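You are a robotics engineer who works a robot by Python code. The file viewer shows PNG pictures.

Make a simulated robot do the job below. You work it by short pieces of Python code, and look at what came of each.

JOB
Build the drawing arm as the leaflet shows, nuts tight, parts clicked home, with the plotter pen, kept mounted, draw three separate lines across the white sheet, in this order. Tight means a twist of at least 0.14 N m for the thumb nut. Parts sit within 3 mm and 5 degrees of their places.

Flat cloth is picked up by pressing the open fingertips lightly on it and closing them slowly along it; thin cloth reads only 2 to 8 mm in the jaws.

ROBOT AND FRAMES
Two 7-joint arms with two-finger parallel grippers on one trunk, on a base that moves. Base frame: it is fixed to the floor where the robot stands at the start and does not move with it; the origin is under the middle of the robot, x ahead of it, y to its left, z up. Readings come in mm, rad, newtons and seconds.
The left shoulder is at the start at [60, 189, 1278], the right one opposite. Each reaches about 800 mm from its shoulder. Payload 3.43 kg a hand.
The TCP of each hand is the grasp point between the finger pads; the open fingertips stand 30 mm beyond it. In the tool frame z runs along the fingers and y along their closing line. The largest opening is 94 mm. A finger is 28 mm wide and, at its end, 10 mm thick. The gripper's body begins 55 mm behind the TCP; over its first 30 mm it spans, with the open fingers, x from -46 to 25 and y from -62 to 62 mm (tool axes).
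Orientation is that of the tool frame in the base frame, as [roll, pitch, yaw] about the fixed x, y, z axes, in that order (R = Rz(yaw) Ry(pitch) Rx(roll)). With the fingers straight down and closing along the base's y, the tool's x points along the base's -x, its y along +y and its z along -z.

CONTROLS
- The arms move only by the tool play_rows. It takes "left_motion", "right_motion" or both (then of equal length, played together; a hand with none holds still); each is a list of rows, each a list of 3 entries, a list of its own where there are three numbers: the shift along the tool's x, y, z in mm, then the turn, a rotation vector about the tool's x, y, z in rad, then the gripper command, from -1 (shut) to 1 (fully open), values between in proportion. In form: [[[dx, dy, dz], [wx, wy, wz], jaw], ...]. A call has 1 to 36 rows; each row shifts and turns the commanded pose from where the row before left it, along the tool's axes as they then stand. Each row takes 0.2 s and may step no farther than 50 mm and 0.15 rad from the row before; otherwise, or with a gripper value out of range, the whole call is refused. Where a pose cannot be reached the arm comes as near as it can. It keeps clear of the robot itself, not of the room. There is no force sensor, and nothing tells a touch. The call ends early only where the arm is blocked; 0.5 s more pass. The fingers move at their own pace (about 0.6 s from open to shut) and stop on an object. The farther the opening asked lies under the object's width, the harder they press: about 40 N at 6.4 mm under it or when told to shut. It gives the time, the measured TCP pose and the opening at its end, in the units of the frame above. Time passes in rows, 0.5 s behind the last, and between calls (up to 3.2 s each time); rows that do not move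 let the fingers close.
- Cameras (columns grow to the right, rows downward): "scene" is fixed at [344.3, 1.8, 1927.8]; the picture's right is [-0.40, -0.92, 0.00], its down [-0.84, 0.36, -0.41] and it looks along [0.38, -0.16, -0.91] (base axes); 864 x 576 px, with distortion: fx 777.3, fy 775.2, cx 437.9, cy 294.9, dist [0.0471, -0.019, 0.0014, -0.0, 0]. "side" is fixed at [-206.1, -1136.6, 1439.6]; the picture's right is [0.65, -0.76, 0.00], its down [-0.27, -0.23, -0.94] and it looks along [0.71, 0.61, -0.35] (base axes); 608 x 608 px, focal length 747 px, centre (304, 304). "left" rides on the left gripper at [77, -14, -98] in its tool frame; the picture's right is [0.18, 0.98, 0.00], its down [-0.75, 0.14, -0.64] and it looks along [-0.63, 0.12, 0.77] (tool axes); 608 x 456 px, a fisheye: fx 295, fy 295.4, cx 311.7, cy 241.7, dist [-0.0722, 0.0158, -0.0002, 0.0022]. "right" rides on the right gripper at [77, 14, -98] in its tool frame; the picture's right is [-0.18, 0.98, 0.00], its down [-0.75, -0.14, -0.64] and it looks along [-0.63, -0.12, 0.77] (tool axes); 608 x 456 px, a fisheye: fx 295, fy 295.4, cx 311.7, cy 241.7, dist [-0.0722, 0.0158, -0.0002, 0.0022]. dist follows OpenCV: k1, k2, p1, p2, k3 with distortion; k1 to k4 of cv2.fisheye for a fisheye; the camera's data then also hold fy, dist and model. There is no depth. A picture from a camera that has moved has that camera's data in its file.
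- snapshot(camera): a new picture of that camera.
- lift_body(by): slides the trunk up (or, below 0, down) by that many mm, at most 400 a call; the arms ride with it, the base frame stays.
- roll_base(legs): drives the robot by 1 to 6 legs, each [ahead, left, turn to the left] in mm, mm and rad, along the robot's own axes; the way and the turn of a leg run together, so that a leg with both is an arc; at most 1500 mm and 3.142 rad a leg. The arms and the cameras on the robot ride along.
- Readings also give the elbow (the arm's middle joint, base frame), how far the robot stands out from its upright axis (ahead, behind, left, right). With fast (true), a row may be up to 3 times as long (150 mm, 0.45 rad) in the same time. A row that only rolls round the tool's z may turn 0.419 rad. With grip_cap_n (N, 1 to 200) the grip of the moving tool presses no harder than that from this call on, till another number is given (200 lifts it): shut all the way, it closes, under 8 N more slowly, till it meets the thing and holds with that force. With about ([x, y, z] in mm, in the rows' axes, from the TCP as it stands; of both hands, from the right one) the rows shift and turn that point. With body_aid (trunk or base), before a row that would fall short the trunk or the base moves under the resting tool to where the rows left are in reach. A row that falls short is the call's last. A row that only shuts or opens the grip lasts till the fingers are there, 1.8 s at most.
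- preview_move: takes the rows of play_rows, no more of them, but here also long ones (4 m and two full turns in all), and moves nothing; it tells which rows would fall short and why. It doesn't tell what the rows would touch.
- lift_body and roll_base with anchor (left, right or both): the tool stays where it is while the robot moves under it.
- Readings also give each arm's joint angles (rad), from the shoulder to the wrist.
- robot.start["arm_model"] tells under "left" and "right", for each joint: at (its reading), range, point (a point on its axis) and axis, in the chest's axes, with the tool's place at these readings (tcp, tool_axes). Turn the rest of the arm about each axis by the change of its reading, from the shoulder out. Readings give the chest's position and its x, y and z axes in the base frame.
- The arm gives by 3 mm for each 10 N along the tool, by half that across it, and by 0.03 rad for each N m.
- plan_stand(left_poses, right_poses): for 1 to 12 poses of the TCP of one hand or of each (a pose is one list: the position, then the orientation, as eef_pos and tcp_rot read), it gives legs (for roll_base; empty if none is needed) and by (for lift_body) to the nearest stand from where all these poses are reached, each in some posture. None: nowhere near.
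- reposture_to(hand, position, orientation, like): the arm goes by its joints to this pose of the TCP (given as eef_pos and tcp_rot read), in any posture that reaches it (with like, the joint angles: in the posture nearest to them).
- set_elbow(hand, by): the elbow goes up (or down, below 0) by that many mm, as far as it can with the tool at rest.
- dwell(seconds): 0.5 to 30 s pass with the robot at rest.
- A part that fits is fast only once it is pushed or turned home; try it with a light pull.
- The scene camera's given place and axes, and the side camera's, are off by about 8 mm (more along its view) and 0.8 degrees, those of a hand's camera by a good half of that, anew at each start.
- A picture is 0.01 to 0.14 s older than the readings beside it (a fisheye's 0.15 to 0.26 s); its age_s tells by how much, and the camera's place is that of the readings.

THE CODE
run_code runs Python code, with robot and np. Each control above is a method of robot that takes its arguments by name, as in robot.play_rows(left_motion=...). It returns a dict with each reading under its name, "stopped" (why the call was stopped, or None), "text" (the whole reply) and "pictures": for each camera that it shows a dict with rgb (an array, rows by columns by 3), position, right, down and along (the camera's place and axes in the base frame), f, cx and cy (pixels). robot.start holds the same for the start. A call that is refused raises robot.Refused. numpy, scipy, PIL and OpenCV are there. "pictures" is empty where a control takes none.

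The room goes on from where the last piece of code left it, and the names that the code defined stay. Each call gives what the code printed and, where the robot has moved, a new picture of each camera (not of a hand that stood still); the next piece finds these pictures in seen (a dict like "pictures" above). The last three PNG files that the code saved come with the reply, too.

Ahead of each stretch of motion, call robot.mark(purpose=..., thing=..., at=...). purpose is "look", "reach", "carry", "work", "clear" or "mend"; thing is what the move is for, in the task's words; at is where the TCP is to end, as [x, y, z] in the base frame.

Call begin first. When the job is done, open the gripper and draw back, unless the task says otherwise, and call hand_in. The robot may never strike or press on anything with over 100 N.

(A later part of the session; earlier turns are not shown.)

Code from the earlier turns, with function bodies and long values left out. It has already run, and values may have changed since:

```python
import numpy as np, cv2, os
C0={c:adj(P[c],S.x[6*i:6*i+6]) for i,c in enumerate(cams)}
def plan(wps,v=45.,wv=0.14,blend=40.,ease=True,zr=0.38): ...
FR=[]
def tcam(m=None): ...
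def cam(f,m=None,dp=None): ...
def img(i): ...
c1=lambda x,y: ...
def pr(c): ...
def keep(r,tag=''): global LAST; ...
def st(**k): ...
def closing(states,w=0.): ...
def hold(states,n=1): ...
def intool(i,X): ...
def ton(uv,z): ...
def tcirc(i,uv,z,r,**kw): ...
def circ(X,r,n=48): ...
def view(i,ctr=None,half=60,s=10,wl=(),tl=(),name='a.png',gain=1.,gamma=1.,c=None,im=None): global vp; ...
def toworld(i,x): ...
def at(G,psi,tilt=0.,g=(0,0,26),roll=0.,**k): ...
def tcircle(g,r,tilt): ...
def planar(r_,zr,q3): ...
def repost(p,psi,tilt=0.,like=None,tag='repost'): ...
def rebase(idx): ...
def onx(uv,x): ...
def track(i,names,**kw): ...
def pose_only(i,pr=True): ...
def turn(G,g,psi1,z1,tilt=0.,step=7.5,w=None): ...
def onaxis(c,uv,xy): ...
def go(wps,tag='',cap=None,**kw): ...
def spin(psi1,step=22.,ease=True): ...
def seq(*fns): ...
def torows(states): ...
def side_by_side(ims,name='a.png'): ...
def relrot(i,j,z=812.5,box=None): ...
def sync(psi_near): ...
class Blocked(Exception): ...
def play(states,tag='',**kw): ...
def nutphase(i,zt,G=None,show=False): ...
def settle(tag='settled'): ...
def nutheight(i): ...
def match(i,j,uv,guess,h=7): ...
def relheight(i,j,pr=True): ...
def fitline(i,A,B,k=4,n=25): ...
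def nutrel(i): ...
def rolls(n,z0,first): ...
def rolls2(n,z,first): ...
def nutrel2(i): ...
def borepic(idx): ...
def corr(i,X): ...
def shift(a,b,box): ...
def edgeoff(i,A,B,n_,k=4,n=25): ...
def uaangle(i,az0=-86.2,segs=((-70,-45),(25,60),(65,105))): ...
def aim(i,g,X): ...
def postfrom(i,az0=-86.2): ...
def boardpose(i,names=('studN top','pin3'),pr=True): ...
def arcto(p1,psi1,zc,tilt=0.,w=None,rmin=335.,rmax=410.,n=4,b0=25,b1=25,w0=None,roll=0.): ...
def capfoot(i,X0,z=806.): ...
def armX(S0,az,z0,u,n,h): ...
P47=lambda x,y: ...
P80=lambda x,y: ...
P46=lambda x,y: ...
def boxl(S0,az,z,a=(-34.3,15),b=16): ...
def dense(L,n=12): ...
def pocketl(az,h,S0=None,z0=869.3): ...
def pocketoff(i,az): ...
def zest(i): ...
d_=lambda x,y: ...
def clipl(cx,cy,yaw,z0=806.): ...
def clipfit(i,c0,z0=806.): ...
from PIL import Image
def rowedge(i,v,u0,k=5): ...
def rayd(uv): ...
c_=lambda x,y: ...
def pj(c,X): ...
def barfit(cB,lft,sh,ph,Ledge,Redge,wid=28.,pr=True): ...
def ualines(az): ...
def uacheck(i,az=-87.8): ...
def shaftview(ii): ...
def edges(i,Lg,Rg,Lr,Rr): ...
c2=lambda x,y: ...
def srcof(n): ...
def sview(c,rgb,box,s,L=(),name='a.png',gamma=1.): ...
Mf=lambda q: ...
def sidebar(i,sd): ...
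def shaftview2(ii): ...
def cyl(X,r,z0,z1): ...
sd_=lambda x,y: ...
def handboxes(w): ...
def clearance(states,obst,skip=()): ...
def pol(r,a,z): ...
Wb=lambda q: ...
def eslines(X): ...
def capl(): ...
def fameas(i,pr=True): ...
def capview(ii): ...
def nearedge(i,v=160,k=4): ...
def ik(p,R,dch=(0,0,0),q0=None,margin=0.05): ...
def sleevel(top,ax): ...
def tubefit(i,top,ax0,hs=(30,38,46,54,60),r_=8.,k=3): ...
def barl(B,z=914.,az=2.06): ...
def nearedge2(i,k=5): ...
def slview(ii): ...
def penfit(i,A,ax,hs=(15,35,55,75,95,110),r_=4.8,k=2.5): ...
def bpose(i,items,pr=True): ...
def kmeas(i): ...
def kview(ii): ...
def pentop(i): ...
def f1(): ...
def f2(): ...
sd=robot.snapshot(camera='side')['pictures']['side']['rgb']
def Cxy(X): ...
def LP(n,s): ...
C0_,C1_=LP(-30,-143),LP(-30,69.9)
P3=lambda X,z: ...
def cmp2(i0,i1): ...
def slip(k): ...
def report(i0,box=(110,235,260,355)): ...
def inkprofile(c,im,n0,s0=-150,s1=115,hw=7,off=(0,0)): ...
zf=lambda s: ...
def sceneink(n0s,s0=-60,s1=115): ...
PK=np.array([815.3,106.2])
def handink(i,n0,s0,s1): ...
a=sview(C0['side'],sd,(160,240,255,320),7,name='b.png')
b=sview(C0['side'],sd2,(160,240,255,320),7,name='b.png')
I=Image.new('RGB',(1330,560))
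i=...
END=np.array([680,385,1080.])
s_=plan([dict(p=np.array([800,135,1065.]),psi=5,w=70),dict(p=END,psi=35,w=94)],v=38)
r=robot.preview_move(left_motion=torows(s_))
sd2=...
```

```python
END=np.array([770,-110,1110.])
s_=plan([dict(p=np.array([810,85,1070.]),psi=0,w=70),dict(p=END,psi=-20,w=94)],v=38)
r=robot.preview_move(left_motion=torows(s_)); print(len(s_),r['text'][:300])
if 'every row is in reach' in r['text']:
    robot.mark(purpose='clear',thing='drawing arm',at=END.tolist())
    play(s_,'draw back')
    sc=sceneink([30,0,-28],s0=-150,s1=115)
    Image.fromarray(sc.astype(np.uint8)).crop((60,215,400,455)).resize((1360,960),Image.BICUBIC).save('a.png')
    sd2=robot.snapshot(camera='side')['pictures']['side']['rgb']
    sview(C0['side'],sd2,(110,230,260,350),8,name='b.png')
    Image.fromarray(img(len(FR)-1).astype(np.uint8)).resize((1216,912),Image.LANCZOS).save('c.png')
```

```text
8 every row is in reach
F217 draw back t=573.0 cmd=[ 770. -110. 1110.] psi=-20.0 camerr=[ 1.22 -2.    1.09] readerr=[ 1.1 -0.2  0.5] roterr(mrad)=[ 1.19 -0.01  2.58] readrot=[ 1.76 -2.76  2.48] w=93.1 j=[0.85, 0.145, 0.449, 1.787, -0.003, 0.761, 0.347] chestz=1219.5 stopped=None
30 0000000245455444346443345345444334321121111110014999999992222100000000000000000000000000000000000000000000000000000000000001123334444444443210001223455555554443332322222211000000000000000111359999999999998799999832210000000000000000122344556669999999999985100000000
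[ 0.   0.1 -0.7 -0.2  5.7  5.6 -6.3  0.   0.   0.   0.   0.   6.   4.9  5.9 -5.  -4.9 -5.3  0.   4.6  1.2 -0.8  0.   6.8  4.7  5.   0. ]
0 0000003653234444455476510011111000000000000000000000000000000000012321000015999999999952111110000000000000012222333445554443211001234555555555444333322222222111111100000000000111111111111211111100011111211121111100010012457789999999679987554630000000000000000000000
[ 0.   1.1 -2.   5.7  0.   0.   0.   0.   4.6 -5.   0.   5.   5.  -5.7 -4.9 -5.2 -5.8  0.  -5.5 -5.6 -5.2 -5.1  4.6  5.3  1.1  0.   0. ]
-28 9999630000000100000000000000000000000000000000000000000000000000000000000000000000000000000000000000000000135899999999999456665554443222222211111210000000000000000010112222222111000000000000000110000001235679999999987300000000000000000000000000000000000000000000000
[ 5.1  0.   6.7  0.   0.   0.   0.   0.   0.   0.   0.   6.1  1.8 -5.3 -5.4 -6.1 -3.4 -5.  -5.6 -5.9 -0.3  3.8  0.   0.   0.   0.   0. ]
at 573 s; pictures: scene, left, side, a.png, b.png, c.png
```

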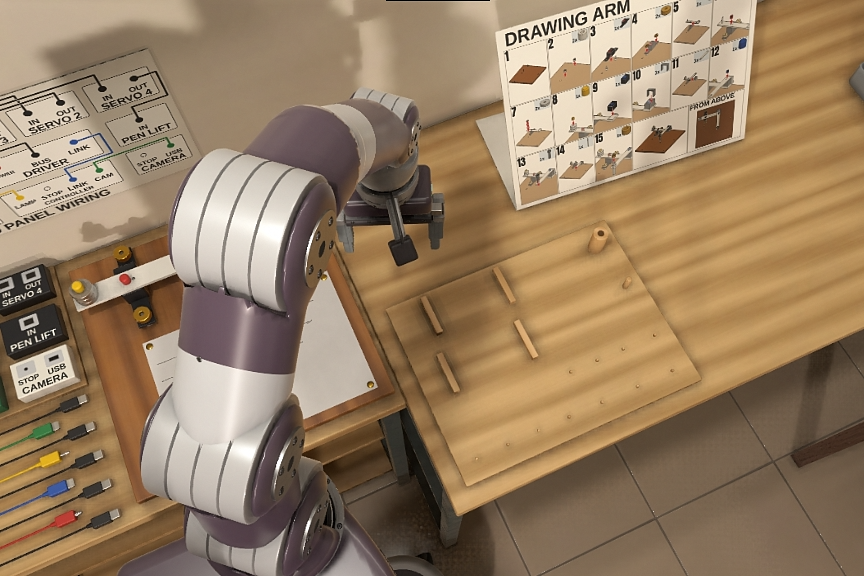

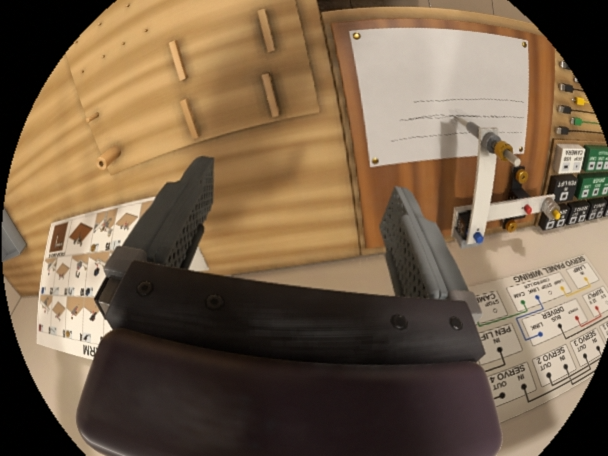

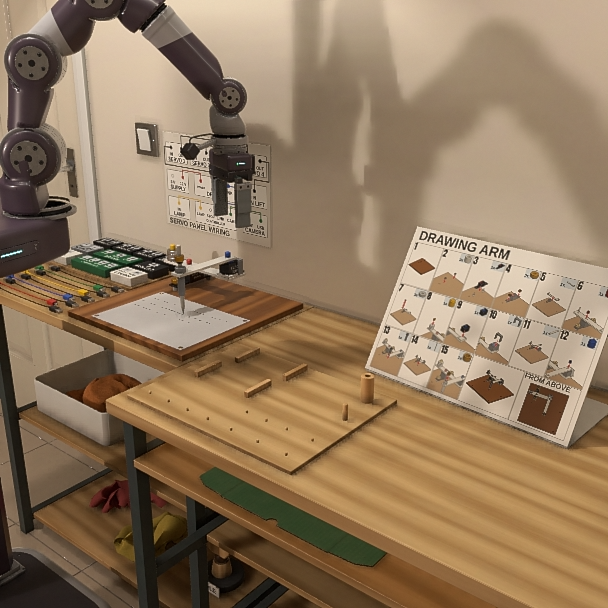

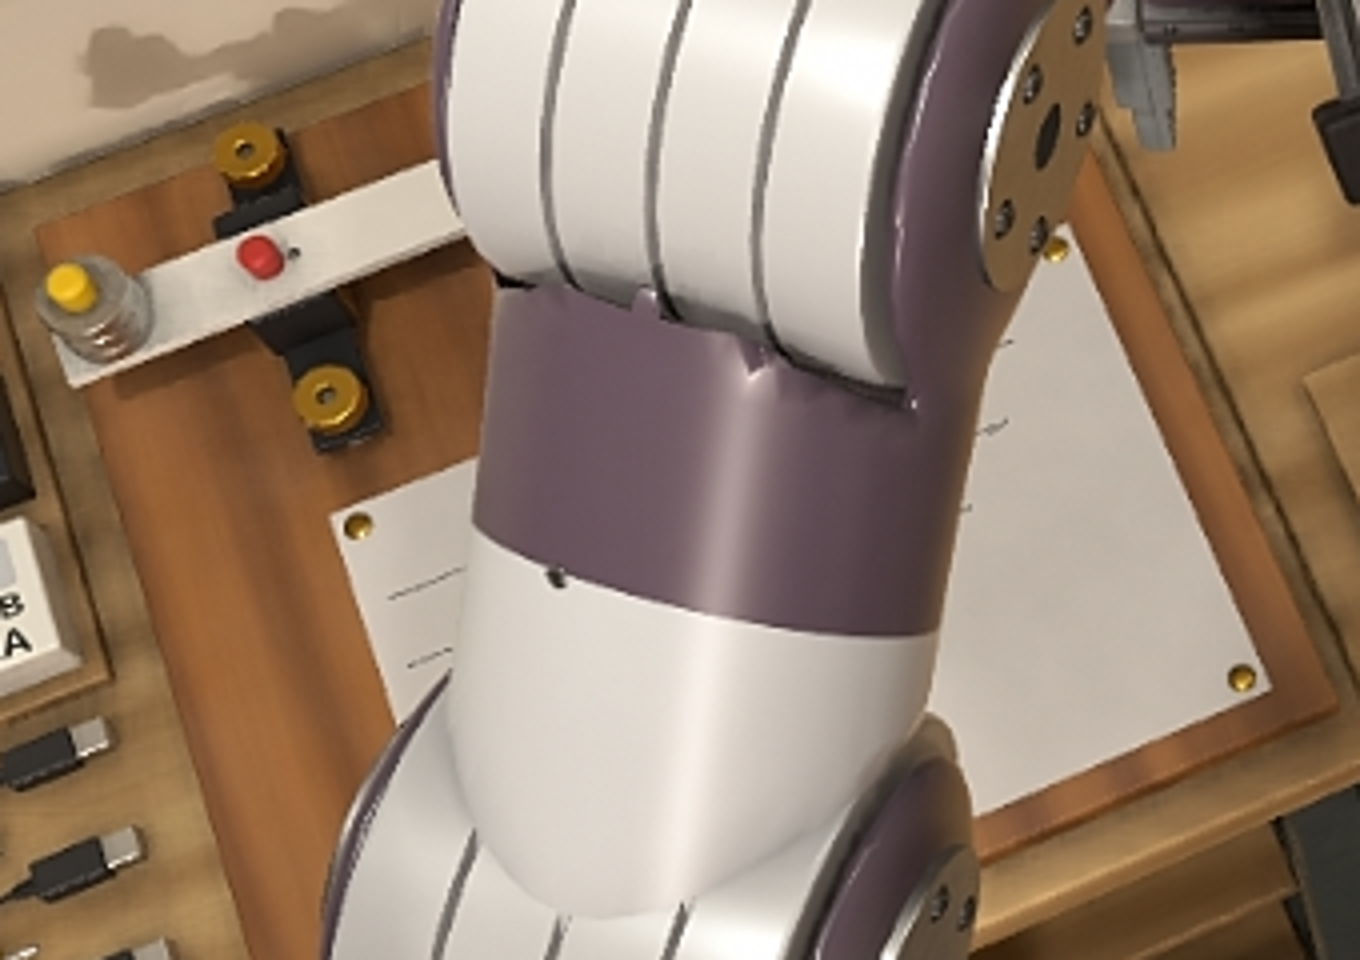

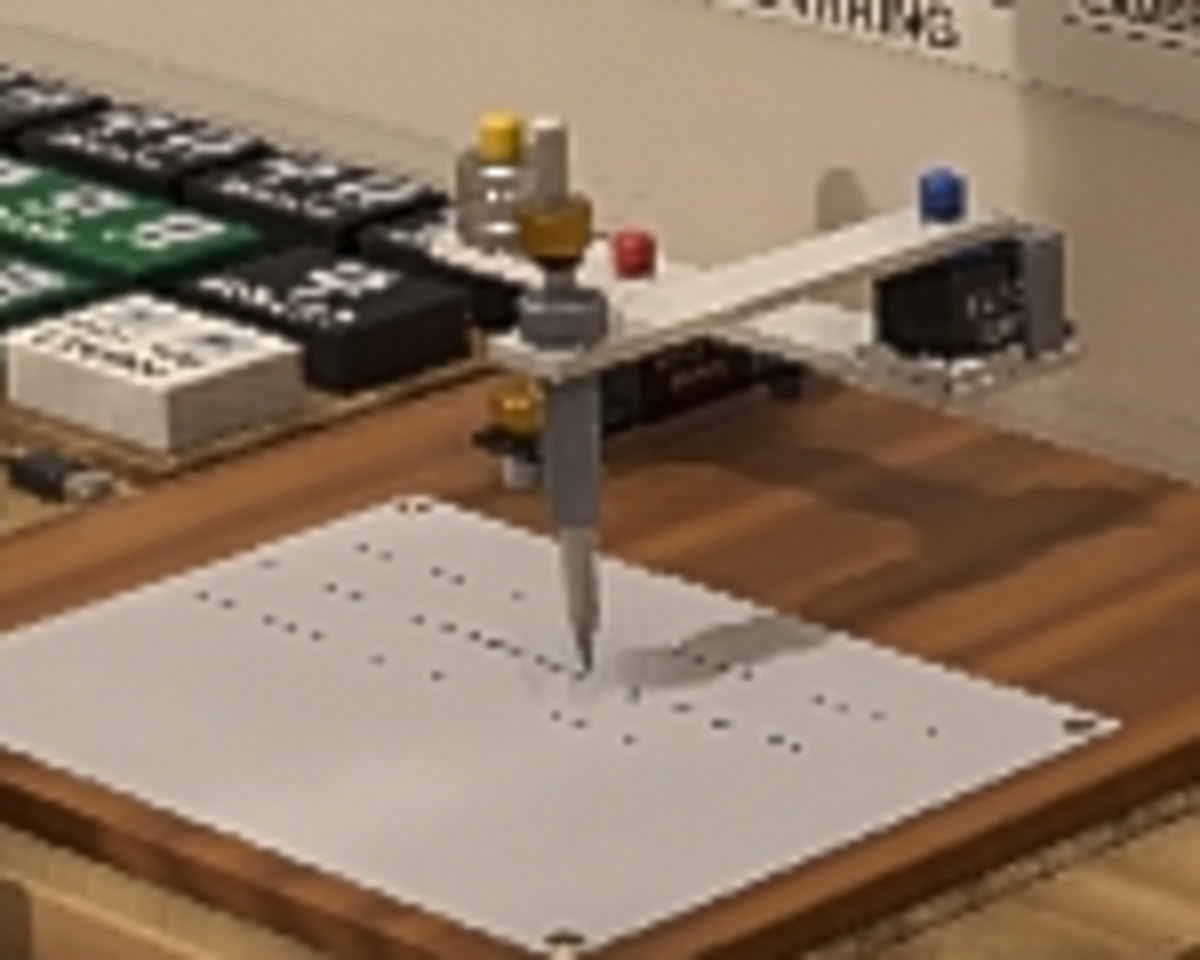

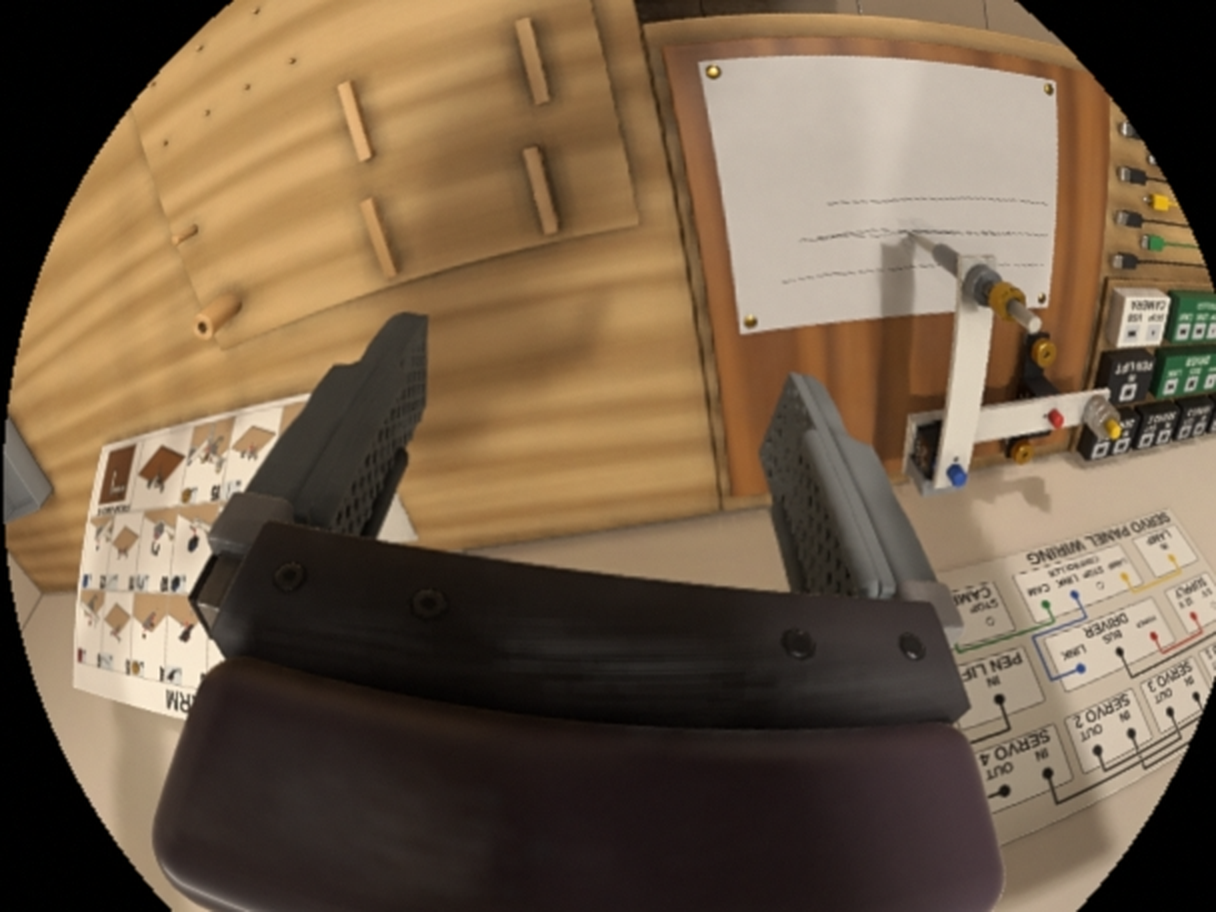

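Request:
hand_in()

```text
Handed in.
```

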